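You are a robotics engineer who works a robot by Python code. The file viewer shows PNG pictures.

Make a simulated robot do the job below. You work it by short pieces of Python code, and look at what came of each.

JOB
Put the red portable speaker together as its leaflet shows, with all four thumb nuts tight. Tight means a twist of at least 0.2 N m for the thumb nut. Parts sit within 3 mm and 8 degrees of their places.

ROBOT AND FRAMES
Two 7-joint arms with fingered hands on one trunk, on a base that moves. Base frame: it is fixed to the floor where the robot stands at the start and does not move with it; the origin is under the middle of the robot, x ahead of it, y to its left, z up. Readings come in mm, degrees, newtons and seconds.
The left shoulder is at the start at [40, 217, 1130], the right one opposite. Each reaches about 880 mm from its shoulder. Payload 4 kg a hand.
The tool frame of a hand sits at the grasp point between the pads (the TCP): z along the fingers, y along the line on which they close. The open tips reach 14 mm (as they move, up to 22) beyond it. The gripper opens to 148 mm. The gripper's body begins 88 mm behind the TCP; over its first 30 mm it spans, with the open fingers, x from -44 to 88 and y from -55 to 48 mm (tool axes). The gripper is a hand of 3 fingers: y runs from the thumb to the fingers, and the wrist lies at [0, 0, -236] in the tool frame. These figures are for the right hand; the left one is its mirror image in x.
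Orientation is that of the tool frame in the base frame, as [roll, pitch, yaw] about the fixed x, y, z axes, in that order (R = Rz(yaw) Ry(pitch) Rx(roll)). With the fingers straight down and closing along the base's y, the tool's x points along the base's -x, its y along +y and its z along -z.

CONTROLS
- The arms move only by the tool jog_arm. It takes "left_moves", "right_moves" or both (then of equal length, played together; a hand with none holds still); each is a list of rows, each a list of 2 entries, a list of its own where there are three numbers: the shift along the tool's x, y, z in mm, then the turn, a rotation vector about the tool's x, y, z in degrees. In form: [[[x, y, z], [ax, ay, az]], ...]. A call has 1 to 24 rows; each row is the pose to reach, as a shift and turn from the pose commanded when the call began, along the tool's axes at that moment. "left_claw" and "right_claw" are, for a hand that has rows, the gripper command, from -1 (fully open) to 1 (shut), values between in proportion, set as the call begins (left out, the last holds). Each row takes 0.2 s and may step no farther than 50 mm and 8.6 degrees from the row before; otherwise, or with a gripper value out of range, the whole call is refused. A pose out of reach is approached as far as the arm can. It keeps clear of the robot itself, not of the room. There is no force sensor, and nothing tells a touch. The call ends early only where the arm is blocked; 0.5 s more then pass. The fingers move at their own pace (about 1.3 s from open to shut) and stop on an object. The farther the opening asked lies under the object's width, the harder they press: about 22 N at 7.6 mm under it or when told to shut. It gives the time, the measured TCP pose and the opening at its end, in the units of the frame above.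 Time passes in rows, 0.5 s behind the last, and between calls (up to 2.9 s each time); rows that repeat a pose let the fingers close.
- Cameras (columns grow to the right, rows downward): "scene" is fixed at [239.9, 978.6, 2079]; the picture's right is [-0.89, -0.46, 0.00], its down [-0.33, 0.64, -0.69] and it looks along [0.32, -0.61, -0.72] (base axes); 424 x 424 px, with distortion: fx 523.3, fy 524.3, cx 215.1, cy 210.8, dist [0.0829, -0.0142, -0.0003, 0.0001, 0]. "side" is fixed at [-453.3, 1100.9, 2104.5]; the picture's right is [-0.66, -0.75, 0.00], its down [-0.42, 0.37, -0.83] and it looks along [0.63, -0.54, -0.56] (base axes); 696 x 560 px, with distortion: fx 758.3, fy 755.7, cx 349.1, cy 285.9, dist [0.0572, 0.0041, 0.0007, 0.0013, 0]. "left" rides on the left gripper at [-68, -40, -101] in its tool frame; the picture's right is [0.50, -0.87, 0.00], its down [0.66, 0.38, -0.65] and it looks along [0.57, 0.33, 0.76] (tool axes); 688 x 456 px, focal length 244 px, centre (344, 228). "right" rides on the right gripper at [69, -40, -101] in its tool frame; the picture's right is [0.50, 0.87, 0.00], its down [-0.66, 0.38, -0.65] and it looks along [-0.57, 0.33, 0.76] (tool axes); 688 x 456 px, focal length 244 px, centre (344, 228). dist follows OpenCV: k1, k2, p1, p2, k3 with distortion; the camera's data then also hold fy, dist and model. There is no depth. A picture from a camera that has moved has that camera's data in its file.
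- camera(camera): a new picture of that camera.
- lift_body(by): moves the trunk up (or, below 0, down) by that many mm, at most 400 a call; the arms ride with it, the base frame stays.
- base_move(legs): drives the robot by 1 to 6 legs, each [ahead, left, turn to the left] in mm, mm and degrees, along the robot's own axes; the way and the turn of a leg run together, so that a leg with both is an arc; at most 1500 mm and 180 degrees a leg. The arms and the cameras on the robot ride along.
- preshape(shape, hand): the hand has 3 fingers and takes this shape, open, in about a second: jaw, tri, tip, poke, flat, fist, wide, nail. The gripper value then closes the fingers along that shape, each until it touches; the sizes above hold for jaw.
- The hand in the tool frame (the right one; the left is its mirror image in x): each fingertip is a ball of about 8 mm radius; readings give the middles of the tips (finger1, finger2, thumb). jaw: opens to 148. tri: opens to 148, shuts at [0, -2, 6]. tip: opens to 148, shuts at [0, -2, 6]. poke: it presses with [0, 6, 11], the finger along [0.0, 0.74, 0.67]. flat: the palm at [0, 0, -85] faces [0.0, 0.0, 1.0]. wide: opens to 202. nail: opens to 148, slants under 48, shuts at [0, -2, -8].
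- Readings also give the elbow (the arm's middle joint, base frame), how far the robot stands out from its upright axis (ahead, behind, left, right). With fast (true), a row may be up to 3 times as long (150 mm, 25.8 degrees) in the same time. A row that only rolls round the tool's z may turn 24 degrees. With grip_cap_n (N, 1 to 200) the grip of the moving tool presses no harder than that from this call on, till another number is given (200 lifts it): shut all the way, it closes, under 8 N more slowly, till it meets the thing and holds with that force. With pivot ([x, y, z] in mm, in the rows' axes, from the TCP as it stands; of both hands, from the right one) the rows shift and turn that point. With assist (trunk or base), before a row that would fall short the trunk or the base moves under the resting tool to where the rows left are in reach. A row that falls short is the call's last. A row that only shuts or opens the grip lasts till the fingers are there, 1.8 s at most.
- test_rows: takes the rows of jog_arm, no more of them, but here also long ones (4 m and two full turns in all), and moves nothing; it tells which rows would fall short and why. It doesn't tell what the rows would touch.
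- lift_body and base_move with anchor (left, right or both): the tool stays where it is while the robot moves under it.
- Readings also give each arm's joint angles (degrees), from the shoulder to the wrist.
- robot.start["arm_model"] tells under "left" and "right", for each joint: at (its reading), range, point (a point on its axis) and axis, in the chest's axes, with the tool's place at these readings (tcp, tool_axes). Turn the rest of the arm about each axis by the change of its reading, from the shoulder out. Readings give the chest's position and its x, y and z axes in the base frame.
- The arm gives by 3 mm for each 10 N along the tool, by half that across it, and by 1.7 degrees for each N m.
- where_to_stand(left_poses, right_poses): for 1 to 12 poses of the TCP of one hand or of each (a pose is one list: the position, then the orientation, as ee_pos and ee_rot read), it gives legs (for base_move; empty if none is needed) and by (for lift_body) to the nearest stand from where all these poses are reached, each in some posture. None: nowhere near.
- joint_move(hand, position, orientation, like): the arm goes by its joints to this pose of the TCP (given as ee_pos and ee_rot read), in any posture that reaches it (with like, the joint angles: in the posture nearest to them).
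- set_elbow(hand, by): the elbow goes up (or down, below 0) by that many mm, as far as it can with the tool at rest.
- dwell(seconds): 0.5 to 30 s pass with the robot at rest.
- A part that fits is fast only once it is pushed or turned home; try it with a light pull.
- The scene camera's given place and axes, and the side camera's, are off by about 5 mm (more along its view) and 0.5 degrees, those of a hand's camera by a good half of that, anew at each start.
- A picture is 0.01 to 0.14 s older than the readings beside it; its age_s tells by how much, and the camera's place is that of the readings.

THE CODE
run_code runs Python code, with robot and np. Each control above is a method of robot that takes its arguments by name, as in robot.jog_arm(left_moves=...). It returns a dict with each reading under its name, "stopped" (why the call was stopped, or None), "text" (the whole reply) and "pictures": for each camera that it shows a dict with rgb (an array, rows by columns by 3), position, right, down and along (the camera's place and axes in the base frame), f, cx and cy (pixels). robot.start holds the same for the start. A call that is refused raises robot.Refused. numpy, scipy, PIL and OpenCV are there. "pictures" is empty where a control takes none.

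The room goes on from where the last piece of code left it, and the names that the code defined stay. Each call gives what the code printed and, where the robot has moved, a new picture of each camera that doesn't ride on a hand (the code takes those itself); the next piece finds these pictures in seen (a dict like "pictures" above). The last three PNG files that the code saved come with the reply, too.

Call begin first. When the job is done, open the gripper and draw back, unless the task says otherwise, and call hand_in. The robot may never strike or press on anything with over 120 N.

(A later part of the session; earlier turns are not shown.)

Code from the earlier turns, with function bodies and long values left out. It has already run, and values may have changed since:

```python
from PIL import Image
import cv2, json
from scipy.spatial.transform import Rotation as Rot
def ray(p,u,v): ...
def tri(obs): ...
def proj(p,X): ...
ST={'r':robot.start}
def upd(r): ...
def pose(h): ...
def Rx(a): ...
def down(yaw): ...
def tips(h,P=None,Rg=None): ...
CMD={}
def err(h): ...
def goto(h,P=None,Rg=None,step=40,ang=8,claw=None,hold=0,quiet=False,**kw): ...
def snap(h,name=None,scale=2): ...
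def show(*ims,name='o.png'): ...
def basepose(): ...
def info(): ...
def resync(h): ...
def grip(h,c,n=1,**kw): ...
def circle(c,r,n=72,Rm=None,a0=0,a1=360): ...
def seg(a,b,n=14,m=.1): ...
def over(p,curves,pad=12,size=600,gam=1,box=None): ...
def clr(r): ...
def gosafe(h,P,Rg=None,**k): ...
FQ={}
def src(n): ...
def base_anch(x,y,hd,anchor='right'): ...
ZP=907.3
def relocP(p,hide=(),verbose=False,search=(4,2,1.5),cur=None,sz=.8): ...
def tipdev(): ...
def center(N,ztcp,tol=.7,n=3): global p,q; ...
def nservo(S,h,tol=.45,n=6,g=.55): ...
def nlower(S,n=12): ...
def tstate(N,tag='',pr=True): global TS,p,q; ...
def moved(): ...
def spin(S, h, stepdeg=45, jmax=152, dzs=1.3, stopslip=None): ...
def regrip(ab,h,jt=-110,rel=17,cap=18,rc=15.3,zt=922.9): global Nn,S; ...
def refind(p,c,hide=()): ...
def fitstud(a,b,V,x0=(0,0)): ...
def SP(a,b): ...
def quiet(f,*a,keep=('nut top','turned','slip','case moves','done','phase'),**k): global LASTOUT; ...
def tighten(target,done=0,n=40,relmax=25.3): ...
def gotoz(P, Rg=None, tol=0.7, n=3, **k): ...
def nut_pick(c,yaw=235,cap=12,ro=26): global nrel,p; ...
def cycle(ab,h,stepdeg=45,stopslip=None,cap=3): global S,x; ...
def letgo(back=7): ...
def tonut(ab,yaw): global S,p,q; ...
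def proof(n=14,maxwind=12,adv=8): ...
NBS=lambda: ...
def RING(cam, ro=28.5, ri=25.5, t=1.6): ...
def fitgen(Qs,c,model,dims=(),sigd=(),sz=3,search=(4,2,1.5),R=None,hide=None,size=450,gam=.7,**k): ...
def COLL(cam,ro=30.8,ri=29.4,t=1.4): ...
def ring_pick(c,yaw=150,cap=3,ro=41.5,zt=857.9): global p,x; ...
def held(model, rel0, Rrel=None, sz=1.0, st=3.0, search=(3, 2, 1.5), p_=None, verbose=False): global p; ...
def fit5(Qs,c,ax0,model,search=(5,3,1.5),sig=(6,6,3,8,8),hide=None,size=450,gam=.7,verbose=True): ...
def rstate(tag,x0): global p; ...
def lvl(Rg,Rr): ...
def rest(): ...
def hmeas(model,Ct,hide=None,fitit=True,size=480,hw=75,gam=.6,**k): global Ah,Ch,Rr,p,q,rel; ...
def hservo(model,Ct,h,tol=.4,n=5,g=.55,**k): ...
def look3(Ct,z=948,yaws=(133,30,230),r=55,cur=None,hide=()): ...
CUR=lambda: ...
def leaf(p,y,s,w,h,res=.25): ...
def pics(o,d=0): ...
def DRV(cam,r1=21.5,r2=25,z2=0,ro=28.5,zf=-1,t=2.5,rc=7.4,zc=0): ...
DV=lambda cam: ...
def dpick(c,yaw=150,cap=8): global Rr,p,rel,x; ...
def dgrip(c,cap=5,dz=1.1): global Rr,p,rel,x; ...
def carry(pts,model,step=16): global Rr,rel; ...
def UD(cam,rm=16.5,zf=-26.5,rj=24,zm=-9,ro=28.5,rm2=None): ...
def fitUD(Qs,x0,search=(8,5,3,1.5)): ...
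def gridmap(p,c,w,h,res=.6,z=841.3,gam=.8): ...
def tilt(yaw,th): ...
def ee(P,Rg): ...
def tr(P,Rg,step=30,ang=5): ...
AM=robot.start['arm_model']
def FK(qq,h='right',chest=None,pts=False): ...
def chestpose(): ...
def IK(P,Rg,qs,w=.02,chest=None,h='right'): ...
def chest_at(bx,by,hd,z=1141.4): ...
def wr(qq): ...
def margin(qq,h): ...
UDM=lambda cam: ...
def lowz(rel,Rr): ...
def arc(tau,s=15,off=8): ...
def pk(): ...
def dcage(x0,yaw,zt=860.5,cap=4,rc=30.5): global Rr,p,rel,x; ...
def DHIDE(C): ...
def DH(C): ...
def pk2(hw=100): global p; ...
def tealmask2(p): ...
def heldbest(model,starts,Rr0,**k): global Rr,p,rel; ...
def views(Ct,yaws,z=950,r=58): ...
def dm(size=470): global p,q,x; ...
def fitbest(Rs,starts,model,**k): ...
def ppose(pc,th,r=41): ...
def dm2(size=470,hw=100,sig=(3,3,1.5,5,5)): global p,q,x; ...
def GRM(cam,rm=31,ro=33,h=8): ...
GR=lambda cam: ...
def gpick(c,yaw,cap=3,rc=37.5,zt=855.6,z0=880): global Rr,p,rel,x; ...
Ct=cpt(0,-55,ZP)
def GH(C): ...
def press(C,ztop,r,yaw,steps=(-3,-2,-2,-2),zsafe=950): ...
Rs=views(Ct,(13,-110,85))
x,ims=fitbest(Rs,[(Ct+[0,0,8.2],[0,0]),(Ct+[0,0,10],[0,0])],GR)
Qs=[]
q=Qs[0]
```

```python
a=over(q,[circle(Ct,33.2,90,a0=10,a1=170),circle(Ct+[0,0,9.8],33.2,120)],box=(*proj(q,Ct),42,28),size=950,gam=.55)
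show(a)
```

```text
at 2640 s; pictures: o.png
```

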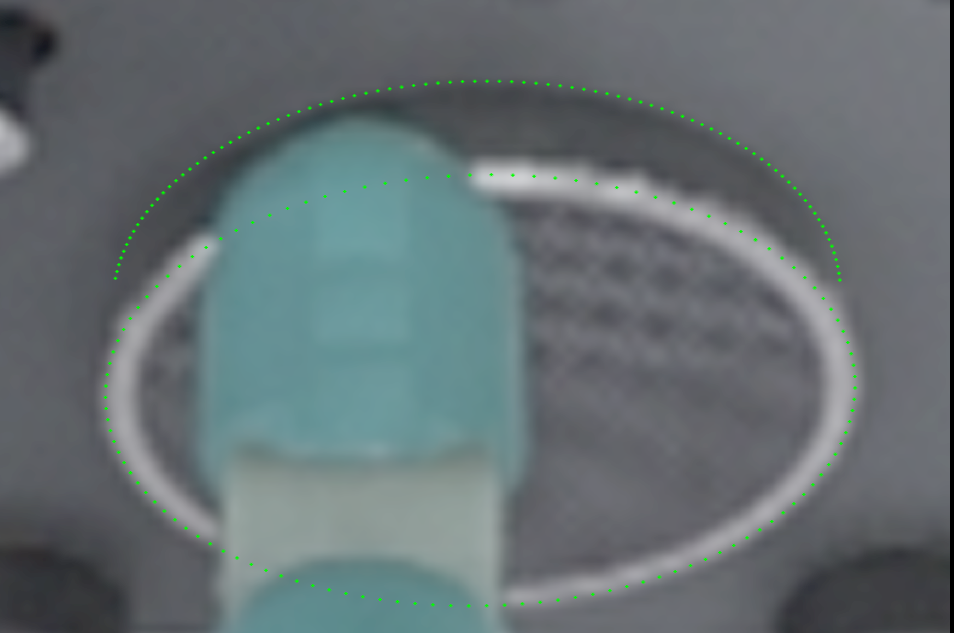

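```python
gosafe('right',[600,-100,1010],down(-30),claw=-1);gosafe('right',[720,170,1000],down(-30));p1=snap('right')
gosafe('right',[740,165,940],down(-30)@Rx(0));p2=snap('right');info()
Image.fromarray(p1['rgb']).resize((1376,912),Image.LANCZOS).save('w.png')
print([n for n in ('tri','triang','backp','bp','ray','unproj') if n in globals()])
```

```text
goto err [-3.   1.8  0.3] [ 0.1  0.3 -0.1]
left [364.3, 776.6, 1089.5] [179.0, 0.1, -64.4] q [133.7, 77.6, -107.9, 113.7, -125.5, 141.2, -7.0] el [110.9, 844.2, 1231.8] open 147.6
right [741.9, 162.5, 938.8] [180.0, -0.3, 149.9] q [-63.4, 144.7, 47.0, 89.7, 135.5, -76.8, 18.3] el [573.6, -40.5, 1281.8] open 147.3
[146.6, 269.9, 15.9] [633.0, 276.0, 638.0, 490.0] [150.8, 267.8, 1160.8]
['tri', 'ray']
at 2650 s; pictures: scene, side, w.png
```

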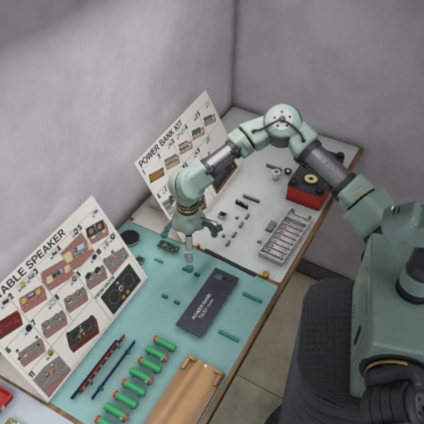

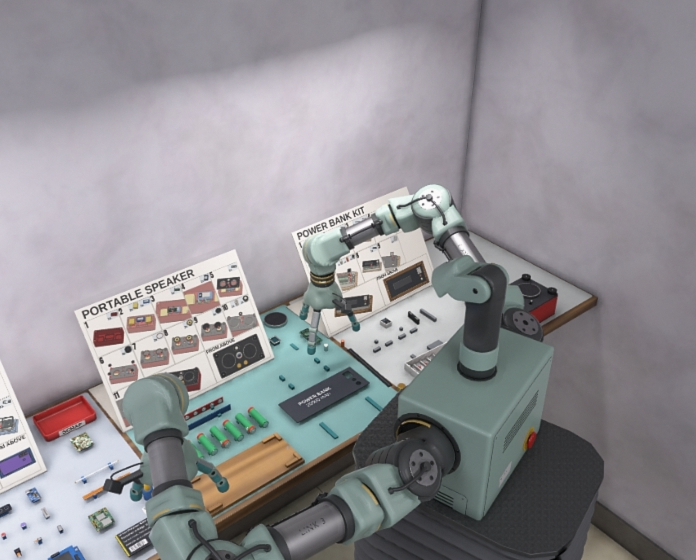

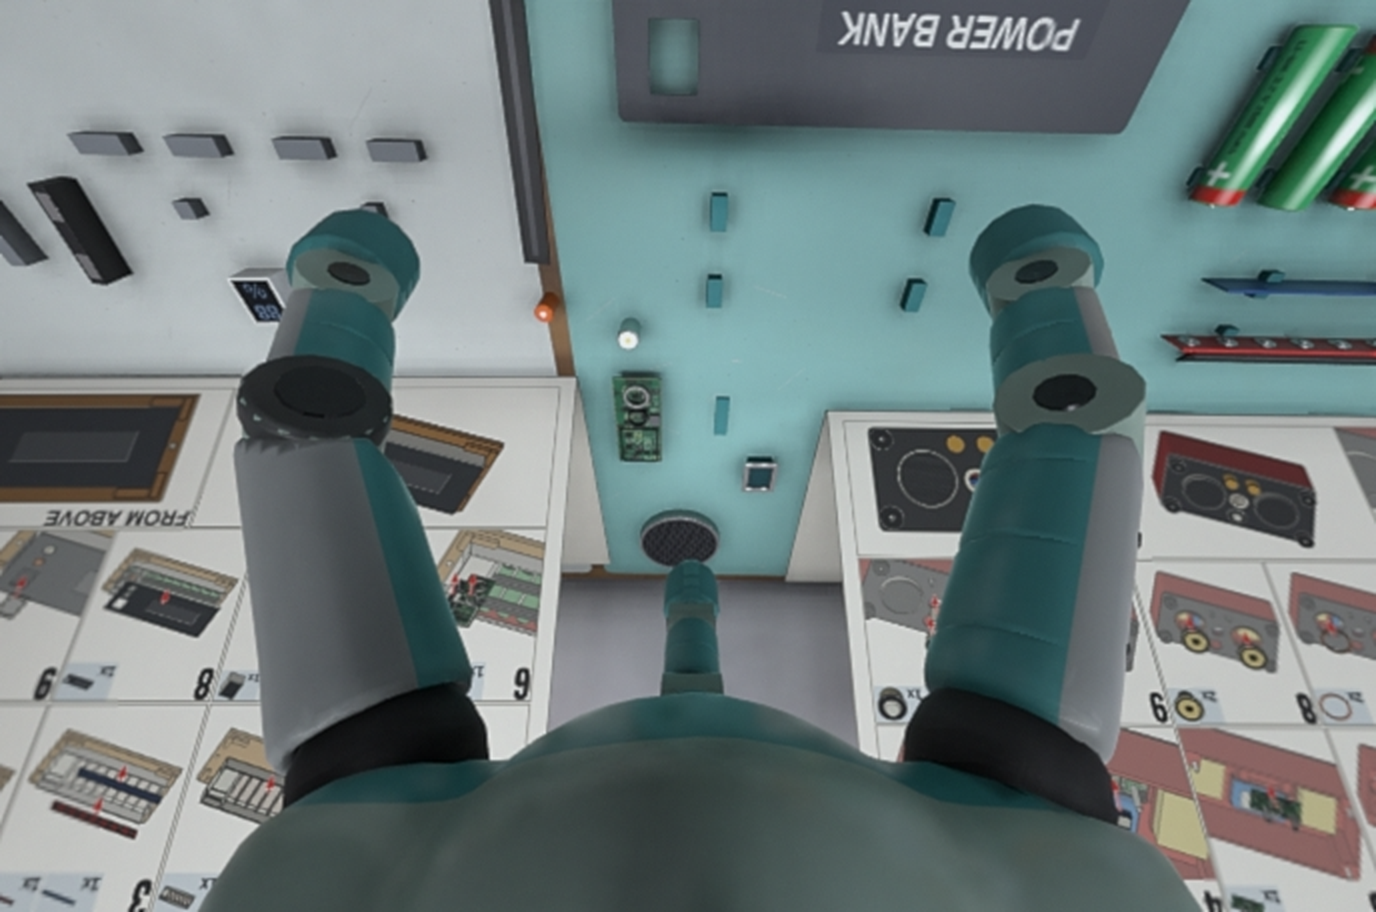

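```python
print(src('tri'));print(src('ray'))
def onz(p,uv,z=841.3):
    o,d=p['position'],ray(p,*uv) if True else None
    d=np.array(d);d=d[1] if d.ndim>1 else d
    return o+d*(z-o[2])/d[2]
try:
    for n,uv in dict(pb_front=(577,377),pb_rear=(610,564),sp_front=(828,411),sp_rear=(787,581),grille=(679,538),table_back=(600,577),bezel=(760,475),board=(638,460)).items(): print(n,onz(p1,np.array(uv)/2-.25,849 if n=='grille' else 841.3))
except Exception as ex: print(ex)
sc,sd=seen['scene'],seen['side']
show(cv2.resize(sc['rgb'][60:320,0:300],None,fx=3,fy=3,interpolation=cv2.INTER_CUBIC),cv2.resize(sd['rgb'][170:430,150:450],None,fx=3,fy=3,interpolation=cv2.INTER_CUBIC))
```

```text
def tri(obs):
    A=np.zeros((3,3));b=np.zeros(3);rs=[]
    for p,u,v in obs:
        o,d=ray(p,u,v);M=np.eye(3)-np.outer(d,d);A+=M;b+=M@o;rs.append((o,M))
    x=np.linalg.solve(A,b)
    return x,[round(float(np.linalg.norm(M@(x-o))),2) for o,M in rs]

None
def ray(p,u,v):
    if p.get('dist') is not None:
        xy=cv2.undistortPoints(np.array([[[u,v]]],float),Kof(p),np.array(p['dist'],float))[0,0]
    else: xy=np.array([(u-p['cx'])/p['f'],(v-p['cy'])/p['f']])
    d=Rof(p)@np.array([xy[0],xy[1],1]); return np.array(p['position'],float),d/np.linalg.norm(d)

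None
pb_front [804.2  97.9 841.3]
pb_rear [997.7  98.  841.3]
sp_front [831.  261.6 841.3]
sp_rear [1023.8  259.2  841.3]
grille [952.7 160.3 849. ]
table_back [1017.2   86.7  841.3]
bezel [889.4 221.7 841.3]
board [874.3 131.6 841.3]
at 2650 s; pictures: o.png
```

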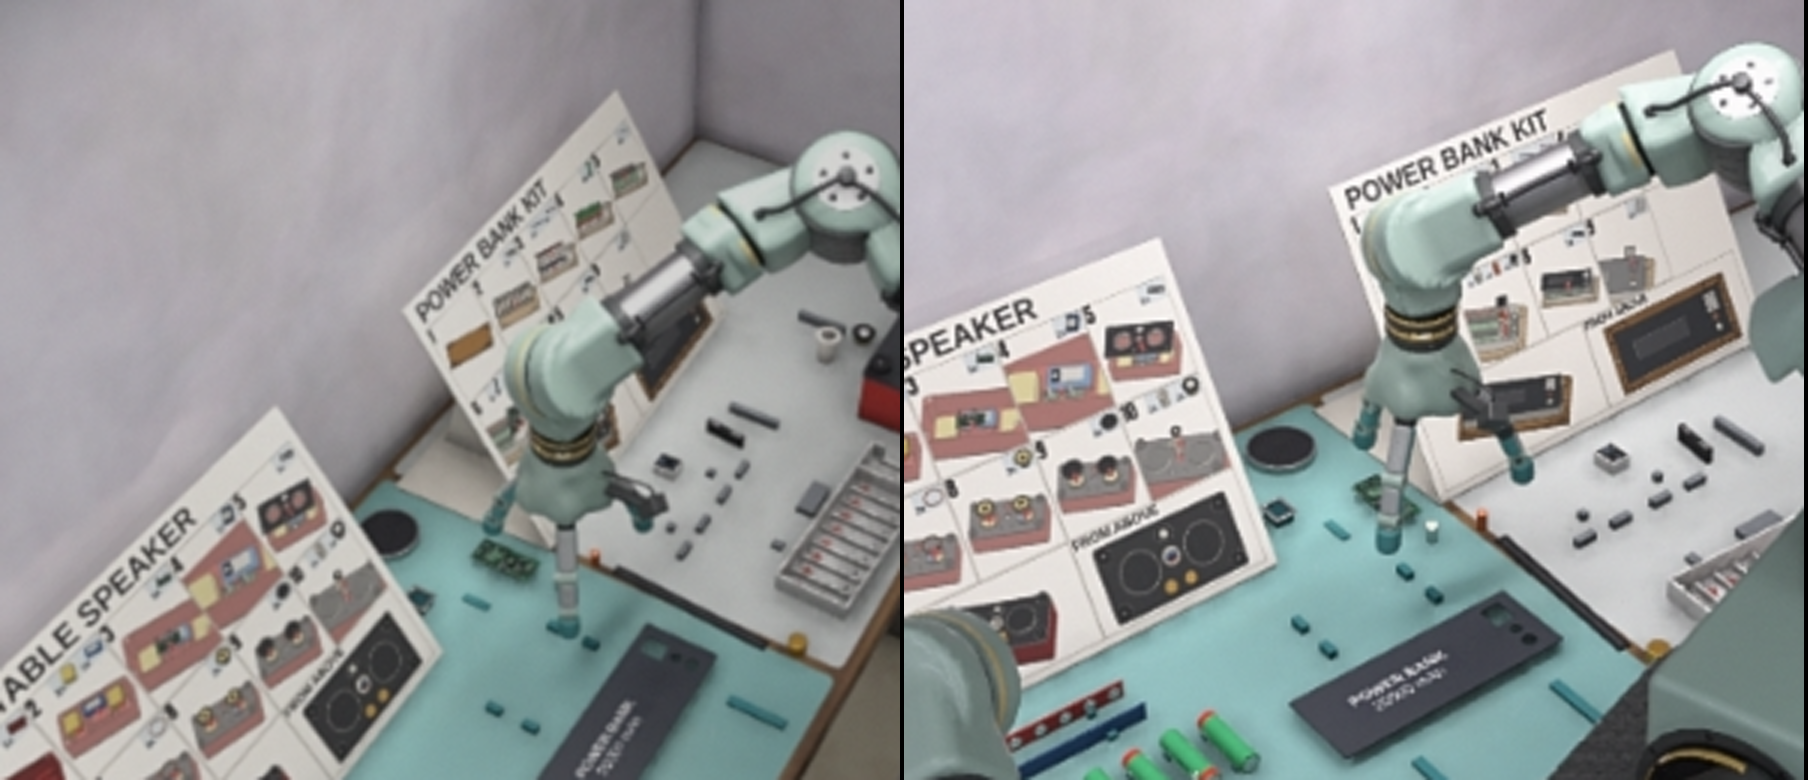

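```python
def ony(p,uv,y):
    o,d=ray(p,*uv);return o+d*(y-o[1])/d[1]
PBc=tri([(sc,134,163),(sd,291.4,232)]);SPc=tri([(sc,91.7,195.4),(sd,235,248.7)]);print(PBc,SPc)
print(ony(sc,(134,163),98),ony(sd,(291.4,232),98),ony(sc,(91.7,195.4),261),ony(sd,(235,248.7),261))
def onz(p,uv,z=841.3):
    o,d=ray(p,*uv);return o+d*(z-o[2])/d[2]
for n,uv in dict(pb_front=(577,377),pb_rear=(610,564),back1=(600,578),back2=(720,580),back3=(780,583)).items(): print(n,onz(p1,np.array(uv)/2-.25,840))
print(robot.where_to_stand(right_poses=[ee([953,160,855],down(-30)),ee([953,160,900],down(-30))]))
print(robot.where_to_stand(left_poses=[ee([953,160,855],down(30)),ee([953,160,900],down(30))])['text'])
print(robot.start['text'][:3000])
```

```text
(array([ 971.5,   71. , 1090.6]), [7.07, 7.07]) (array([ 996.9,  234.2, 1091.8]), [7.69, 7.69])
[ 955.    98.  1109.9] [ 925.8   98.  1126.6] [ 977.3  261.  1115.1] [ 940.5  261.  1134.2]
pb_front [805.   97.5 840. ]
pb_rear [999.5  97.6 840. ]
back1 [1020.6   86.1  840. ]
back2 [1024.   197.2  840. ]
back3 [1028.9  253.6  840. ]
{'stopped': None, 'text': 'legs: [[150.0, 75.0, 0.0], [0.0, 0.0, 30.0]]\nby: -100.0', 'legs': [[150.0, 75.0, 0.0], [0.0, 0.0, 30.0]], 'by': -100.0, 'pictures': {}}
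legs: [[75.0, -150.0, 0.0], [0.0, 0.0, -60.0]]
by: -100.0
clock: 0.0
left_ee_pos: [478.9, 40.0, 1145.0]
left_ee_rot: [180.0, -0.1, -180.0]
left_opening: 147.8
left_shape: jaw
left_fingertips: [[-72.0, 40.6, 6.2], [71.3, 40.4, 6.4], [0.5, -82.4, 5.9]]
left_joint angles: [123.0, 15.0, -94.6, 80.7, -101.7, 122.8, -65.6]
left_elbow: [344.8, 279.2, 1325.1]
right_ee_pos: [394.6, -342.4, 1149.1]
right_ee_rot: [180.0, 0.1, 179.9]
right_opening: 148.0
right_shape: jaw
right_fingertips: [[71.1, 41.3, 5.6], [-70.1, 40.7, 5.3], [0.7, -81.7, 6.4]]
right_joint angles: [-11.9, 141.4, 20.0, 103.2, -70.1, 96.6, 84.8]
right_elbow: [126.8, -436.7, 1409.9]
trunk travel left (down, up): [-300.0, 206.0]
robot x, y, heading: [-2.0, -1.4, -0.1]
stands out: [574.0, 276.0, 348.0, 517.0]
chest position: [4.1, -1.1, 1128.1]
chest axes: [[1.0, 0.0, -0.0039], [0.0, 1.0, 0.0012], [0.0039, -0.0012, 1.0]]
at 2650 s; pictures: scene, side
```

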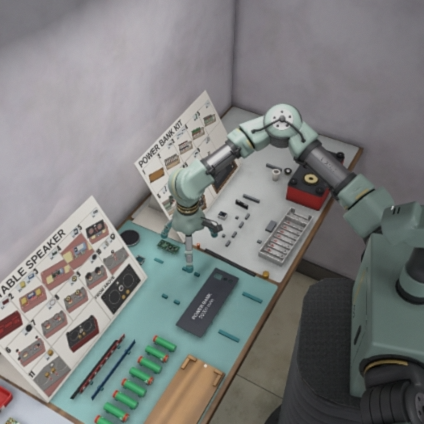

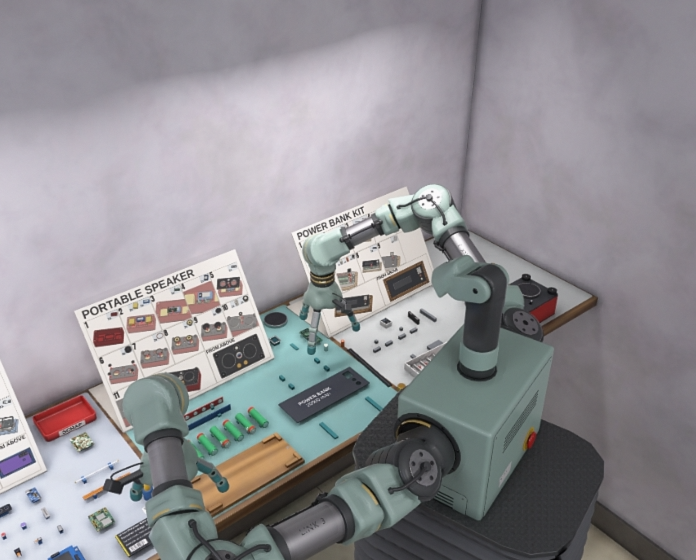

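```python
b=basepose();ims=[]
for cam,box in ((sd,(330,330,660,560)),(sc,(230,230,424,424))):
    im=cv2.resize(cam['rgb'],None,fx=3,fy=3,interpolation=cv2.INTER_CUBIC);im=np.ascontiguousarray((255*(im/255.)**.6).astype(np.uint8))
    for z,col in ((700,(255,0,0)),(850,(0,255,0)),(550,(0,0,255))):
        for u in proj(cam,circle([b[0],b[1],z],276,90)): cv2.circle(im,(int(u[0]*3+1),int(u[1]*3+1)),2,col,-1)
    ims.append(im[box[1]*3:box[3]*3,box[0]*3:box[2]*3])
show(*ims);pl=robot.camera(camera='left')['pictures']['left'];Image.fromarray(pl['rgb']).resize((1032,684)).save('w.png');print(ST['r']['trunk travel left (down, up)'])
```

```text
[-333.0, 173.0]
at 2650 s; pictures: o.png, w.png
```

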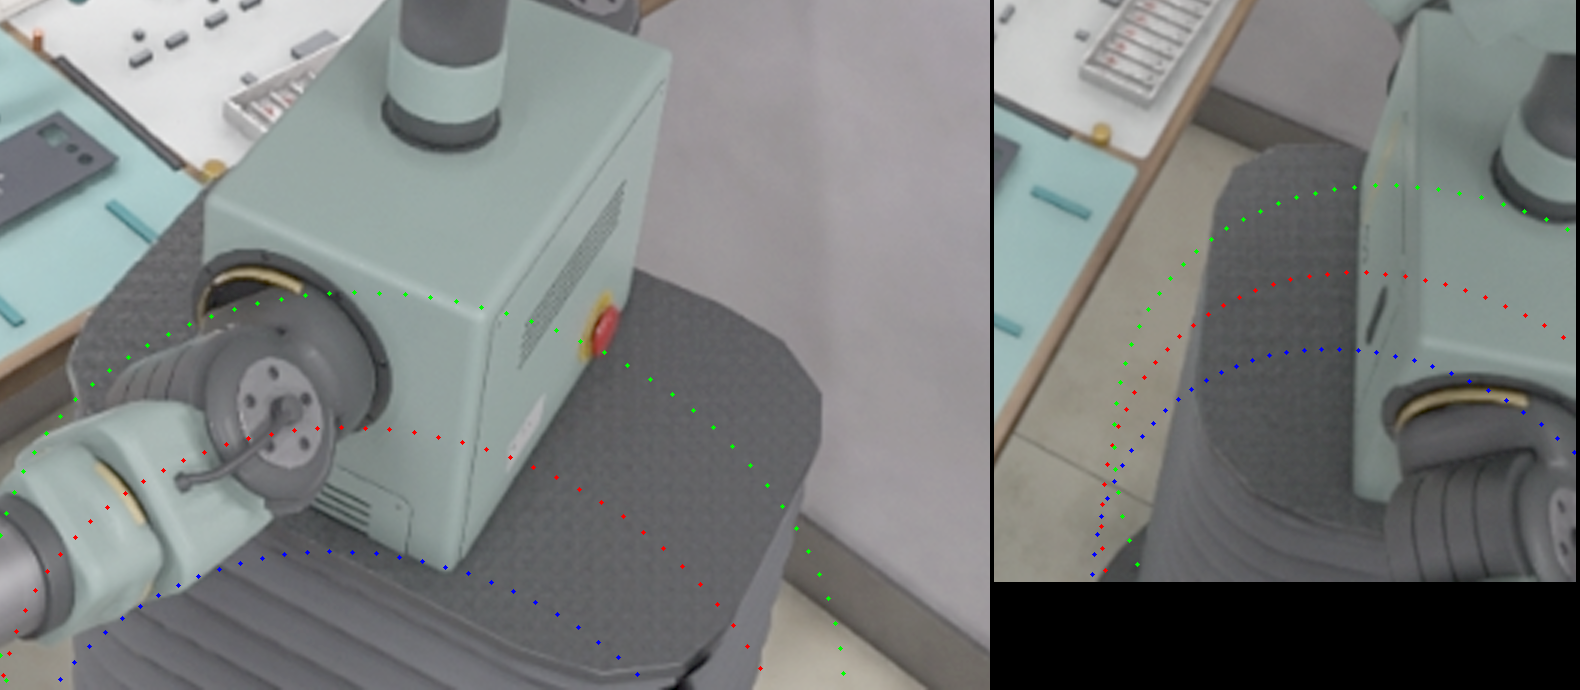

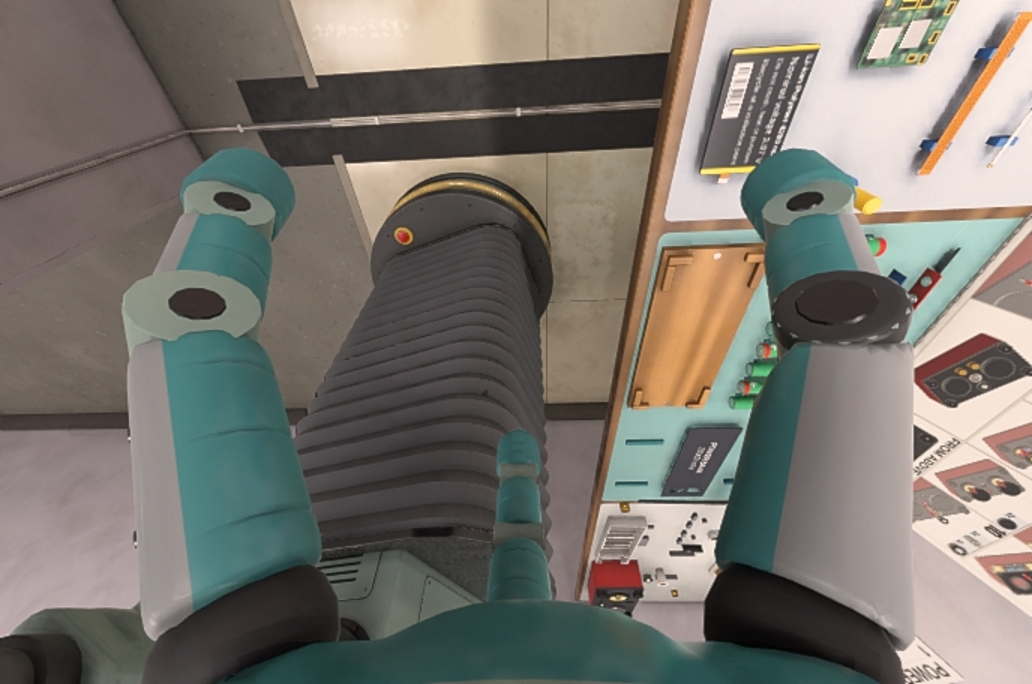

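```python
def axes(qq,h='right'):
    a=AM[h];Rm=np.eye(3);out=[]
    for i in range(7):
        ax=np.array(a['axis'][i]);out.append(chestpose()[1]@Rm@ax);Rm=Rm@Rot.from_rotvec(ax/np.linalg.norm(ax)*np.radians(qq[i]-a['at'][i])).as_matrix()
    return out
qq=np.array(ST['r']['right_joint angles']);print([(a*100).round() for a in axes(qq)[4:]])
gosafe('right',[640,170,980],down(-40),claw=clr(46));info()
r=base_anch(158,345,58);info()
```

```text
[array([ 50.,  76., -42.]), array([ 85., -18., -50.]), array([   0.,    0., -100.])]
left [364.5, 775.2, 1088.3] [179.0, -0.1, -64.4] q [133.2, 77.6, -107.9, 113.7, -125.3, 140.6, -6.7] el [110.8, 842.6, 1231.3] open 147.6
right [640.4, 169.7, 978.7] [-179.7, 0.1, 140.1] q [-49.6, 142.9, 41.9, 114.0, 133.1, -71.3, 42.5] el [536.6, -61.0, 1344.2] open 76.1
[146.6, 270.0, 15.9] [521.0, 276.0, 638.0, 497.0] [151.0, 268.5, 1162.8]
base [156.6 343.8  30.4] None [638.7 166.5 980.4] [537.3, -85.0, 1272.1]
left [236.7, 886.9, 1090.0] [179.1, 0.1, -49.6] q [133.1, 77.7, -108.1, 113.0, -125.6, 140.5, -7.5] el [-20.1, 893.9, 1227.1] open 147.6
right [638.7, 166.5, 980.4] [-180.0, 0.3, 139.9] q [-16.9, 111.3, 13.9, 129.5, 129.2, -88.4, 49.9] el [533.4, -84.1, 1289.5] open 76.2
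[156.6, 343.8, 30.4] [436.0, 276.0, 634.0, 637.0] [160.5, 338.6, 1161.3]
at 2661 s; pictures: scene, side
```

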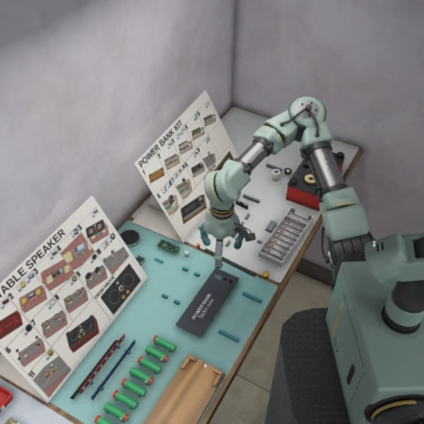

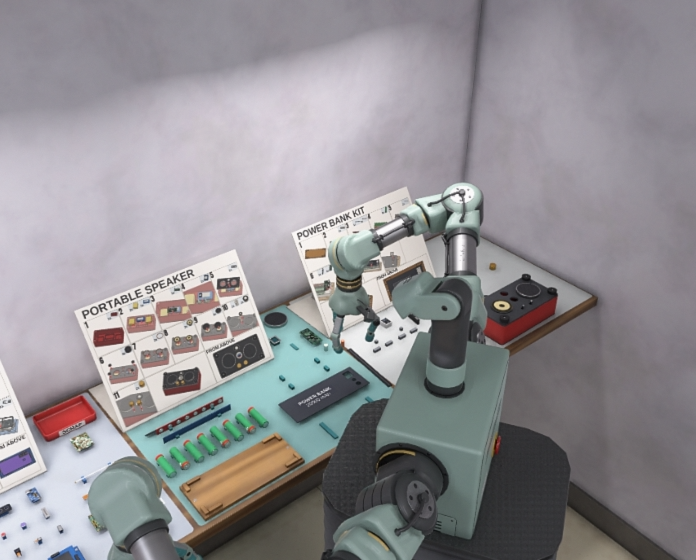

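```python
gosafe('right',[760,178,950],down(-60));info()
r=base_anch(158,345,58);print(r['text'][:200])
if abs(basepose()[2]-58)>4: r=base_anch(158,345,58)
info()
```

```text
left [236.6, 887.1, 1089.7] [179.0, 0.1, -49.6] q [133.0, 77.8, -108.1, 113.0, -125.6, 140.4, -7.4] el [-24.6, 892.1, 1227.0] open 147.6
right [759.6, 178.6, 950.4] [-179.9, -0.2, 119.8] q [-40.6, 121.5, 22.5, 101.7, 132.1, -76.5, 46.3] el [585.7, -10.4, 1297.4] open 76.2
[156.6, 343.8, 30.4] [498.0, 276.0, 634.0, 603.0] [160.3, 338.0, 1161.5]
base [162.5 341.2  40.1] None [759.4 176.  952. ] [594.0, -39.4, 1251.3]
clock: 2665.4
left_ee_pos: [143.6, 891.5, 1089.1]
left_ee_rot: [179.2, 0.1, -39.9]
left_opening: 147.6
left_shape: jaw
left_fingertips: [[-71.2, 41.1, 6.6], [71.7, 40.6, 6.4], [0.4, -82.4, 6.3]]
left_
base [153.8 343.3  57.9] None [760.4 173.  950.5] [574.0, 12.2, 1324.3]
left [-27.0, 865.8, 1089.7] [179.1, 0.2, -22.4] q [132.4, 77.9, -108.0, 113.3, -125.3, 139.7, -6.8] el [-256.9, 753.5, 1229.0] open 147.6
right [760.4, 173.0, 950.5] [179.7, -0.3, 119.5] q [34.1, 125.2, -64.9, 114.0, 127.9, -67.2, 36.9] el [571.3, 18.3, 1328.8] open 76.2
[153.8, 343.3, 57.9] [435.0, 276.0, 633.0, 681.0] [156.8, 342.9, 1164.0]
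at 2673 s; pictures: scene, side
```

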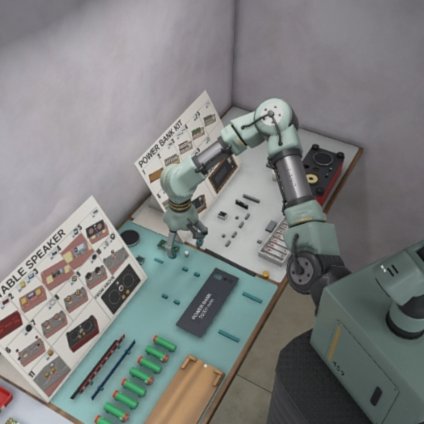

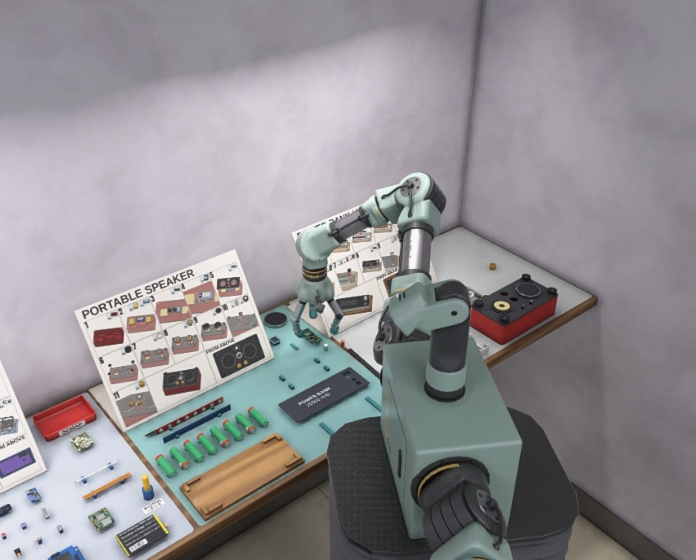

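```python
r=upd(robot.set_elbow(hand='right',by=70));resync('right');info()
PBe=seg(np.array([804,98,841.]),np.array([945,98,1125.]),30,0);PBt=seg(np.array([945,98,1125.]),np.array([945,-320,1125.]),40,0);SPe=seg(np.array([831,261,841.]),np.array([970,261,1128.]),30,0)
def clear(qq=None):
    qq=np.array(ST['r']['right_joint angles']) if qq is None else qq;P_,R_,J=FK(qq,pts=True);dP=pose('right')[0]-FK(np.array(ST['r']['right_joint angles']))[0]
    fore=seg(J[3],J[5],20,0)+dP;hand=seg(J[5],P_-R_[:,2]*90,10,0)+dP;cam=(P_+R_@[69,-40,-101]+dP)[None]
    D=lambda A,B:round(float(np.linalg.norm(A[:,None]-B[None],axis=2).min()))
    PB=np.vstack([PBe,PBt]);return dict(fore_pb=D(fore,PB),hand_pb=D(hand,PB),cam_pb=D(cam,PB),fore_sp=D(fore,SPe),hand_sp=D(hand,SPe),cam_sp=D(cam,SPe))
gosafe('right',[850,176,910],down(-45),step=20);info();print(clear())
p=snap('right');G2=np.array([952.7,160.3,849.5]);x,ims=fitgen([p],G2,GR,sz=.3,search=(4,2,1.5));show(*ims)
qq=np.array(ST['r']['right_joint angles'])
for P,yw in (([900,174,900],-50),([940,168,890],-65),([953,160,880],-75),([953,160,855],-75)):
    qq,e_=IK(np.array(P,float),down(yw),qq);print(P,qq,round(e_,1),FK(qq,pts=True)[2][3],clear(qq))
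print(tr([953,160,880],down(-75)))
```

```text
left [-25.6, 865.1, 1089.4] [179.1, 0.2, -22.4] q [132.4, 77.9, -108.0, 113.3, -125.3, 139.7, -6.8] el [-256.9, 753.5, 1229.0] open 147.6
right [760.8, 173.5, 950.9] [179.7, -0.3, 119.5] q [8.1, 133.6, -62.1, 113.9, 141.7, -42.8, 13.6] el [590.5, 95.9, 1397.4] open 76.2
[153.8, 343.3, 57.9] [435.0, 276.0, 633.0, 681.0] [156.7, 341.3, 1164.3]
left [-25.4, 865.2, 1089.4] [179.1, 0.2, -22.4] q [132.4, 78.0, -108.0, 113.3, -125.3, 139.7, -6.9] el [-261.9, 751.7, 1228.3] open 147.6
right [849.9, 177.1, 910.1] [-179.9, -0.1, 135.1] q [6.1, 117.8, -52.9, 91.5, 141.2, -57.9, 1.1] el [640.1, 87.7, 1315.6] open 76.2
[153.8, 343.3, 57.9] [435.0, 276.0, 633.0, 755.0] [157.7, 341.2, 1164.0]
{'fore_pb': 123, 'hand_pb': 84, 'cam_pb': 144, 'fore_sp': 144, 'hand_sp': 99, 'cam_sp': 142}
fit [950.01, 161.05, 849.5] n [60] med 0.21 in 90%
[900, 174, 900] [ -1.8 110.1 -41.4  75.4 144.1 -67.7   3.8] 0.0 [ 668.7   91.9 1269.6] {'fore_pb': 90, 'hand_pb': 80, 'cam_pb': 118, 'fore_sp': 105, 'hand_sp': 84, 'cam_sp': 92}
[940, 168, 890] [-19.6 105.4 -23.8  59.8 149.  -74.3  13.3] 0.0 [ 688.5  113.4 1235.1] {'fore_pb': 72, 'hand_pb': 73, 'cam_pb': 119, 'fore_sp': 93, 'hand_sp': 90, 'cam_sp': 50}
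[953, 160, 880] [-31.3 104.5 -15.2  52.8 153.1 -75.2  18.8] 0.0 [ 696.1  125.  1220.3] {'fore_pb': 63, 'hand_pb': 67, 'cam_pb': 124, 'fore_sp': 98, 'hand_sp': 98, 'cam_sp': 42}
[953, 160, 855] [-40.1 103.3  -8.9  51.5 153.3 -72.3  16.9] 0.0 [ 699.9  129.3 1205.5] {'fore_pb': 62, 'hand_pb': 70, 'cam_pb': 127, 'fore_sp': 98, 'hand_sp': 98, 'cam_sp': 43}
every row is in reach
at 2677 s; pictures: scene, side, o.png
```

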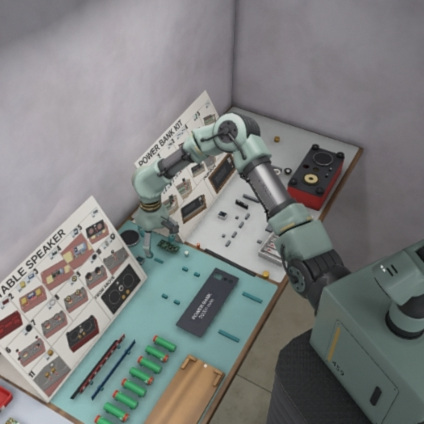

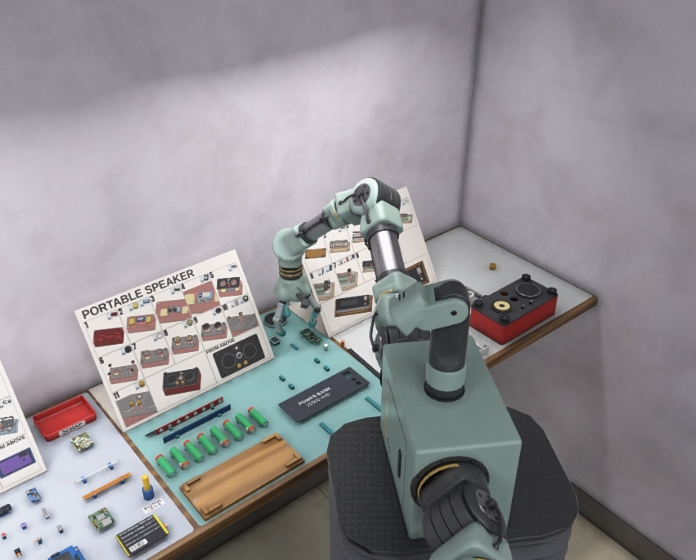

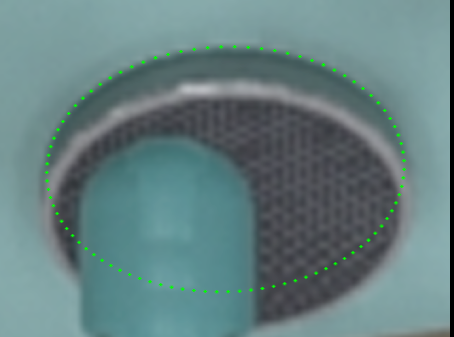

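```python
gosafe('right',[895,175,905],down(-48),step=15);print(clear());p3=snap('right')
for dx in (5,10,15):
    x,ims=fitgen([p,p3],[950+dx,160,849.5],GR,sz=.3,search=(3,2,1.5))
show(*ims,gridmap(p3,[960,170],240,200,.3,z=840.5))
Image.fromarray(p3['rgb']).resize((1376,912),Image.LANCZOS).save('w.png')
```

```text
{'fore_pb': 93, 'hand_pb': 78, 'cam_pb': 118, 'fore_sp': 112, 'hand_sp': 86, 'cam_sp': 102}
fit [957.78, 159.28, 849.58] n [66, 60] med 0.43 in 70%
fit [960.84, 158.73, 849.62] n [70, 77] med 0.09 in 100%
fit [960.85, 158.73, 849.62] n [71, 77] med 0.09 in 100%
at 2678 s; pictures: scene, side, o.png, w.png
```

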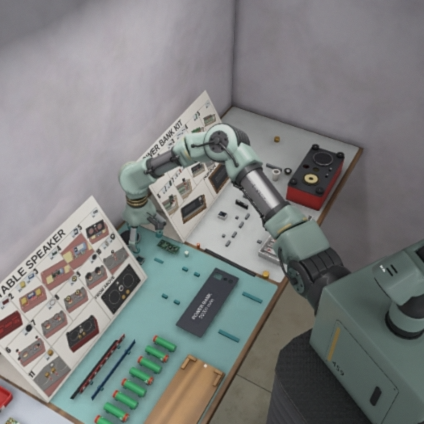

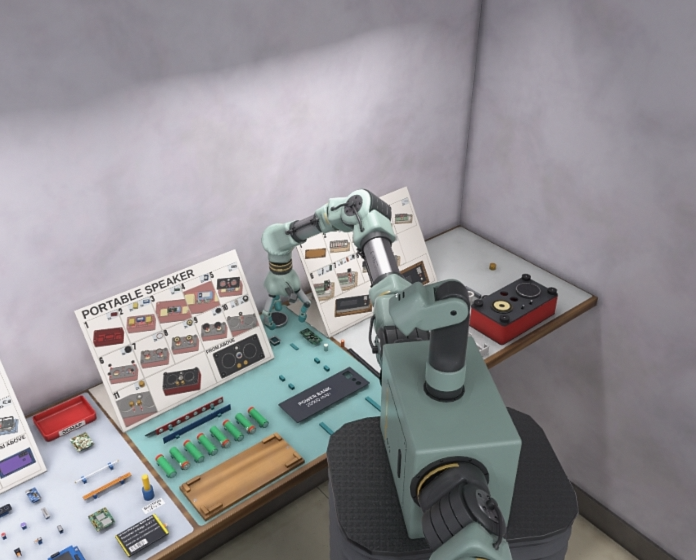

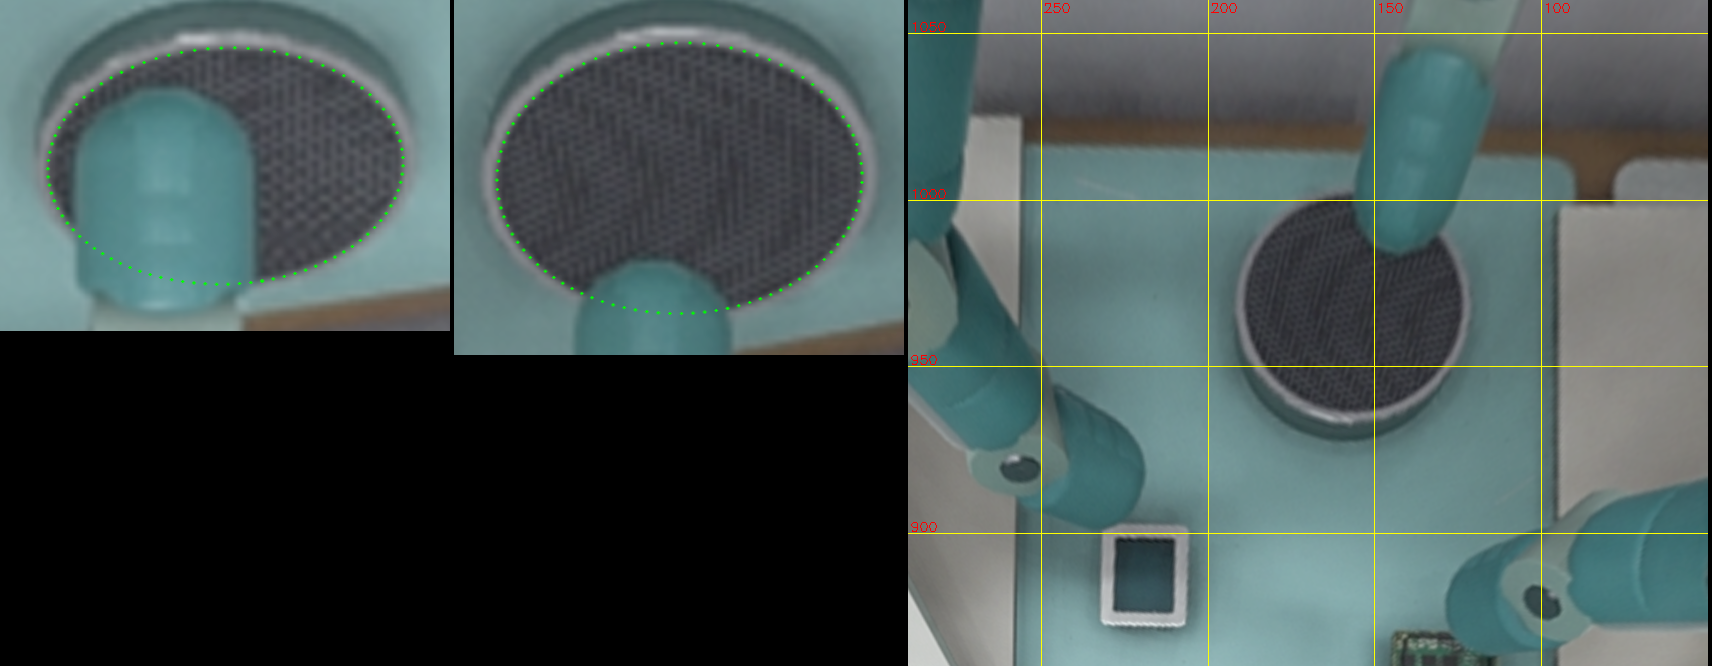

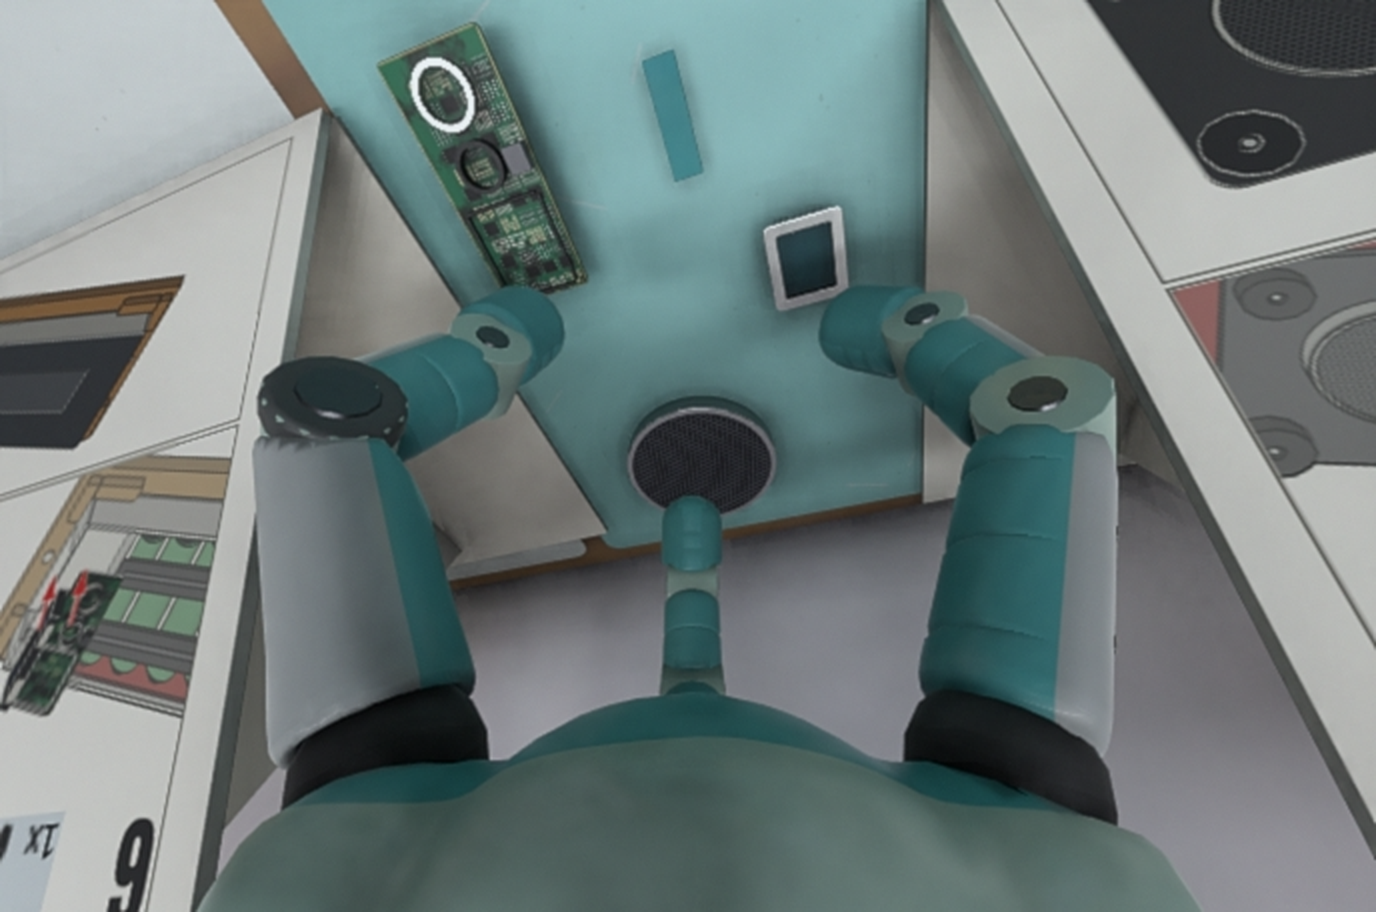

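```python
G2=x[:3].copy();grip('right',clr(45),2,grip_cap_n=3)
for P,yw in (([935,170,900],-62),([948,162,890],-83)):
    gosafe('right',P,down(yw),step=8,ang=4);print(clear(),err('right'),ST['r']['right_joint angles'])
p=snap('right');x,ims=fitgen([p],G2,GR,sz=.2,search=(3,2));Image.fromarray(p['rgb']).resize((1376,912),Image.LANCZOS).save('w.png')
sd=robot.camera(camera='side')['pictures']['side'];sc=robot.camera(camera='scene')['pictures']['scene']
show(cv2.resize(sc['rgb'][120:290,60:230],None,fx=5,fy=5,interpolation=cv2.INTER_CUBIC),cv2.resize(sd['rgb'][190:360,200:370],None,fx=5,fy=5,interpolation=cv2.INTER_CUBIC))
```

```text
{'fore_pb': 74, 'hand_pb': 72, 'cam_pb': 115, 'fore_sp': 97, 'hand_sp': 91, 'cam_sp': 60} (array([ 0.7,  0.5, -0.8]), array([-0.2,  0.4,  0.2])) [-8.9, 104.8, -29.0, 63.0, 144.6, -77.2, 14.4]
{'fore_pb': 63, 'hand_pb': 64, 'cam_pb': 129, 'fore_sp': 101, 'hand_sp': 99, 'cam_sp': 36} (array([0. , 0. , 1.3]), array([-0.2, -0. , -0.1])) [-14.6, 101.8, -21.2, 57.1, 143.5, -80.1, 34.1]
fit [959.75, 159.32, 849.79] n [90] med 0.16 in 100%
at 2682 s; pictures: scene, side, w.png, o.png
```

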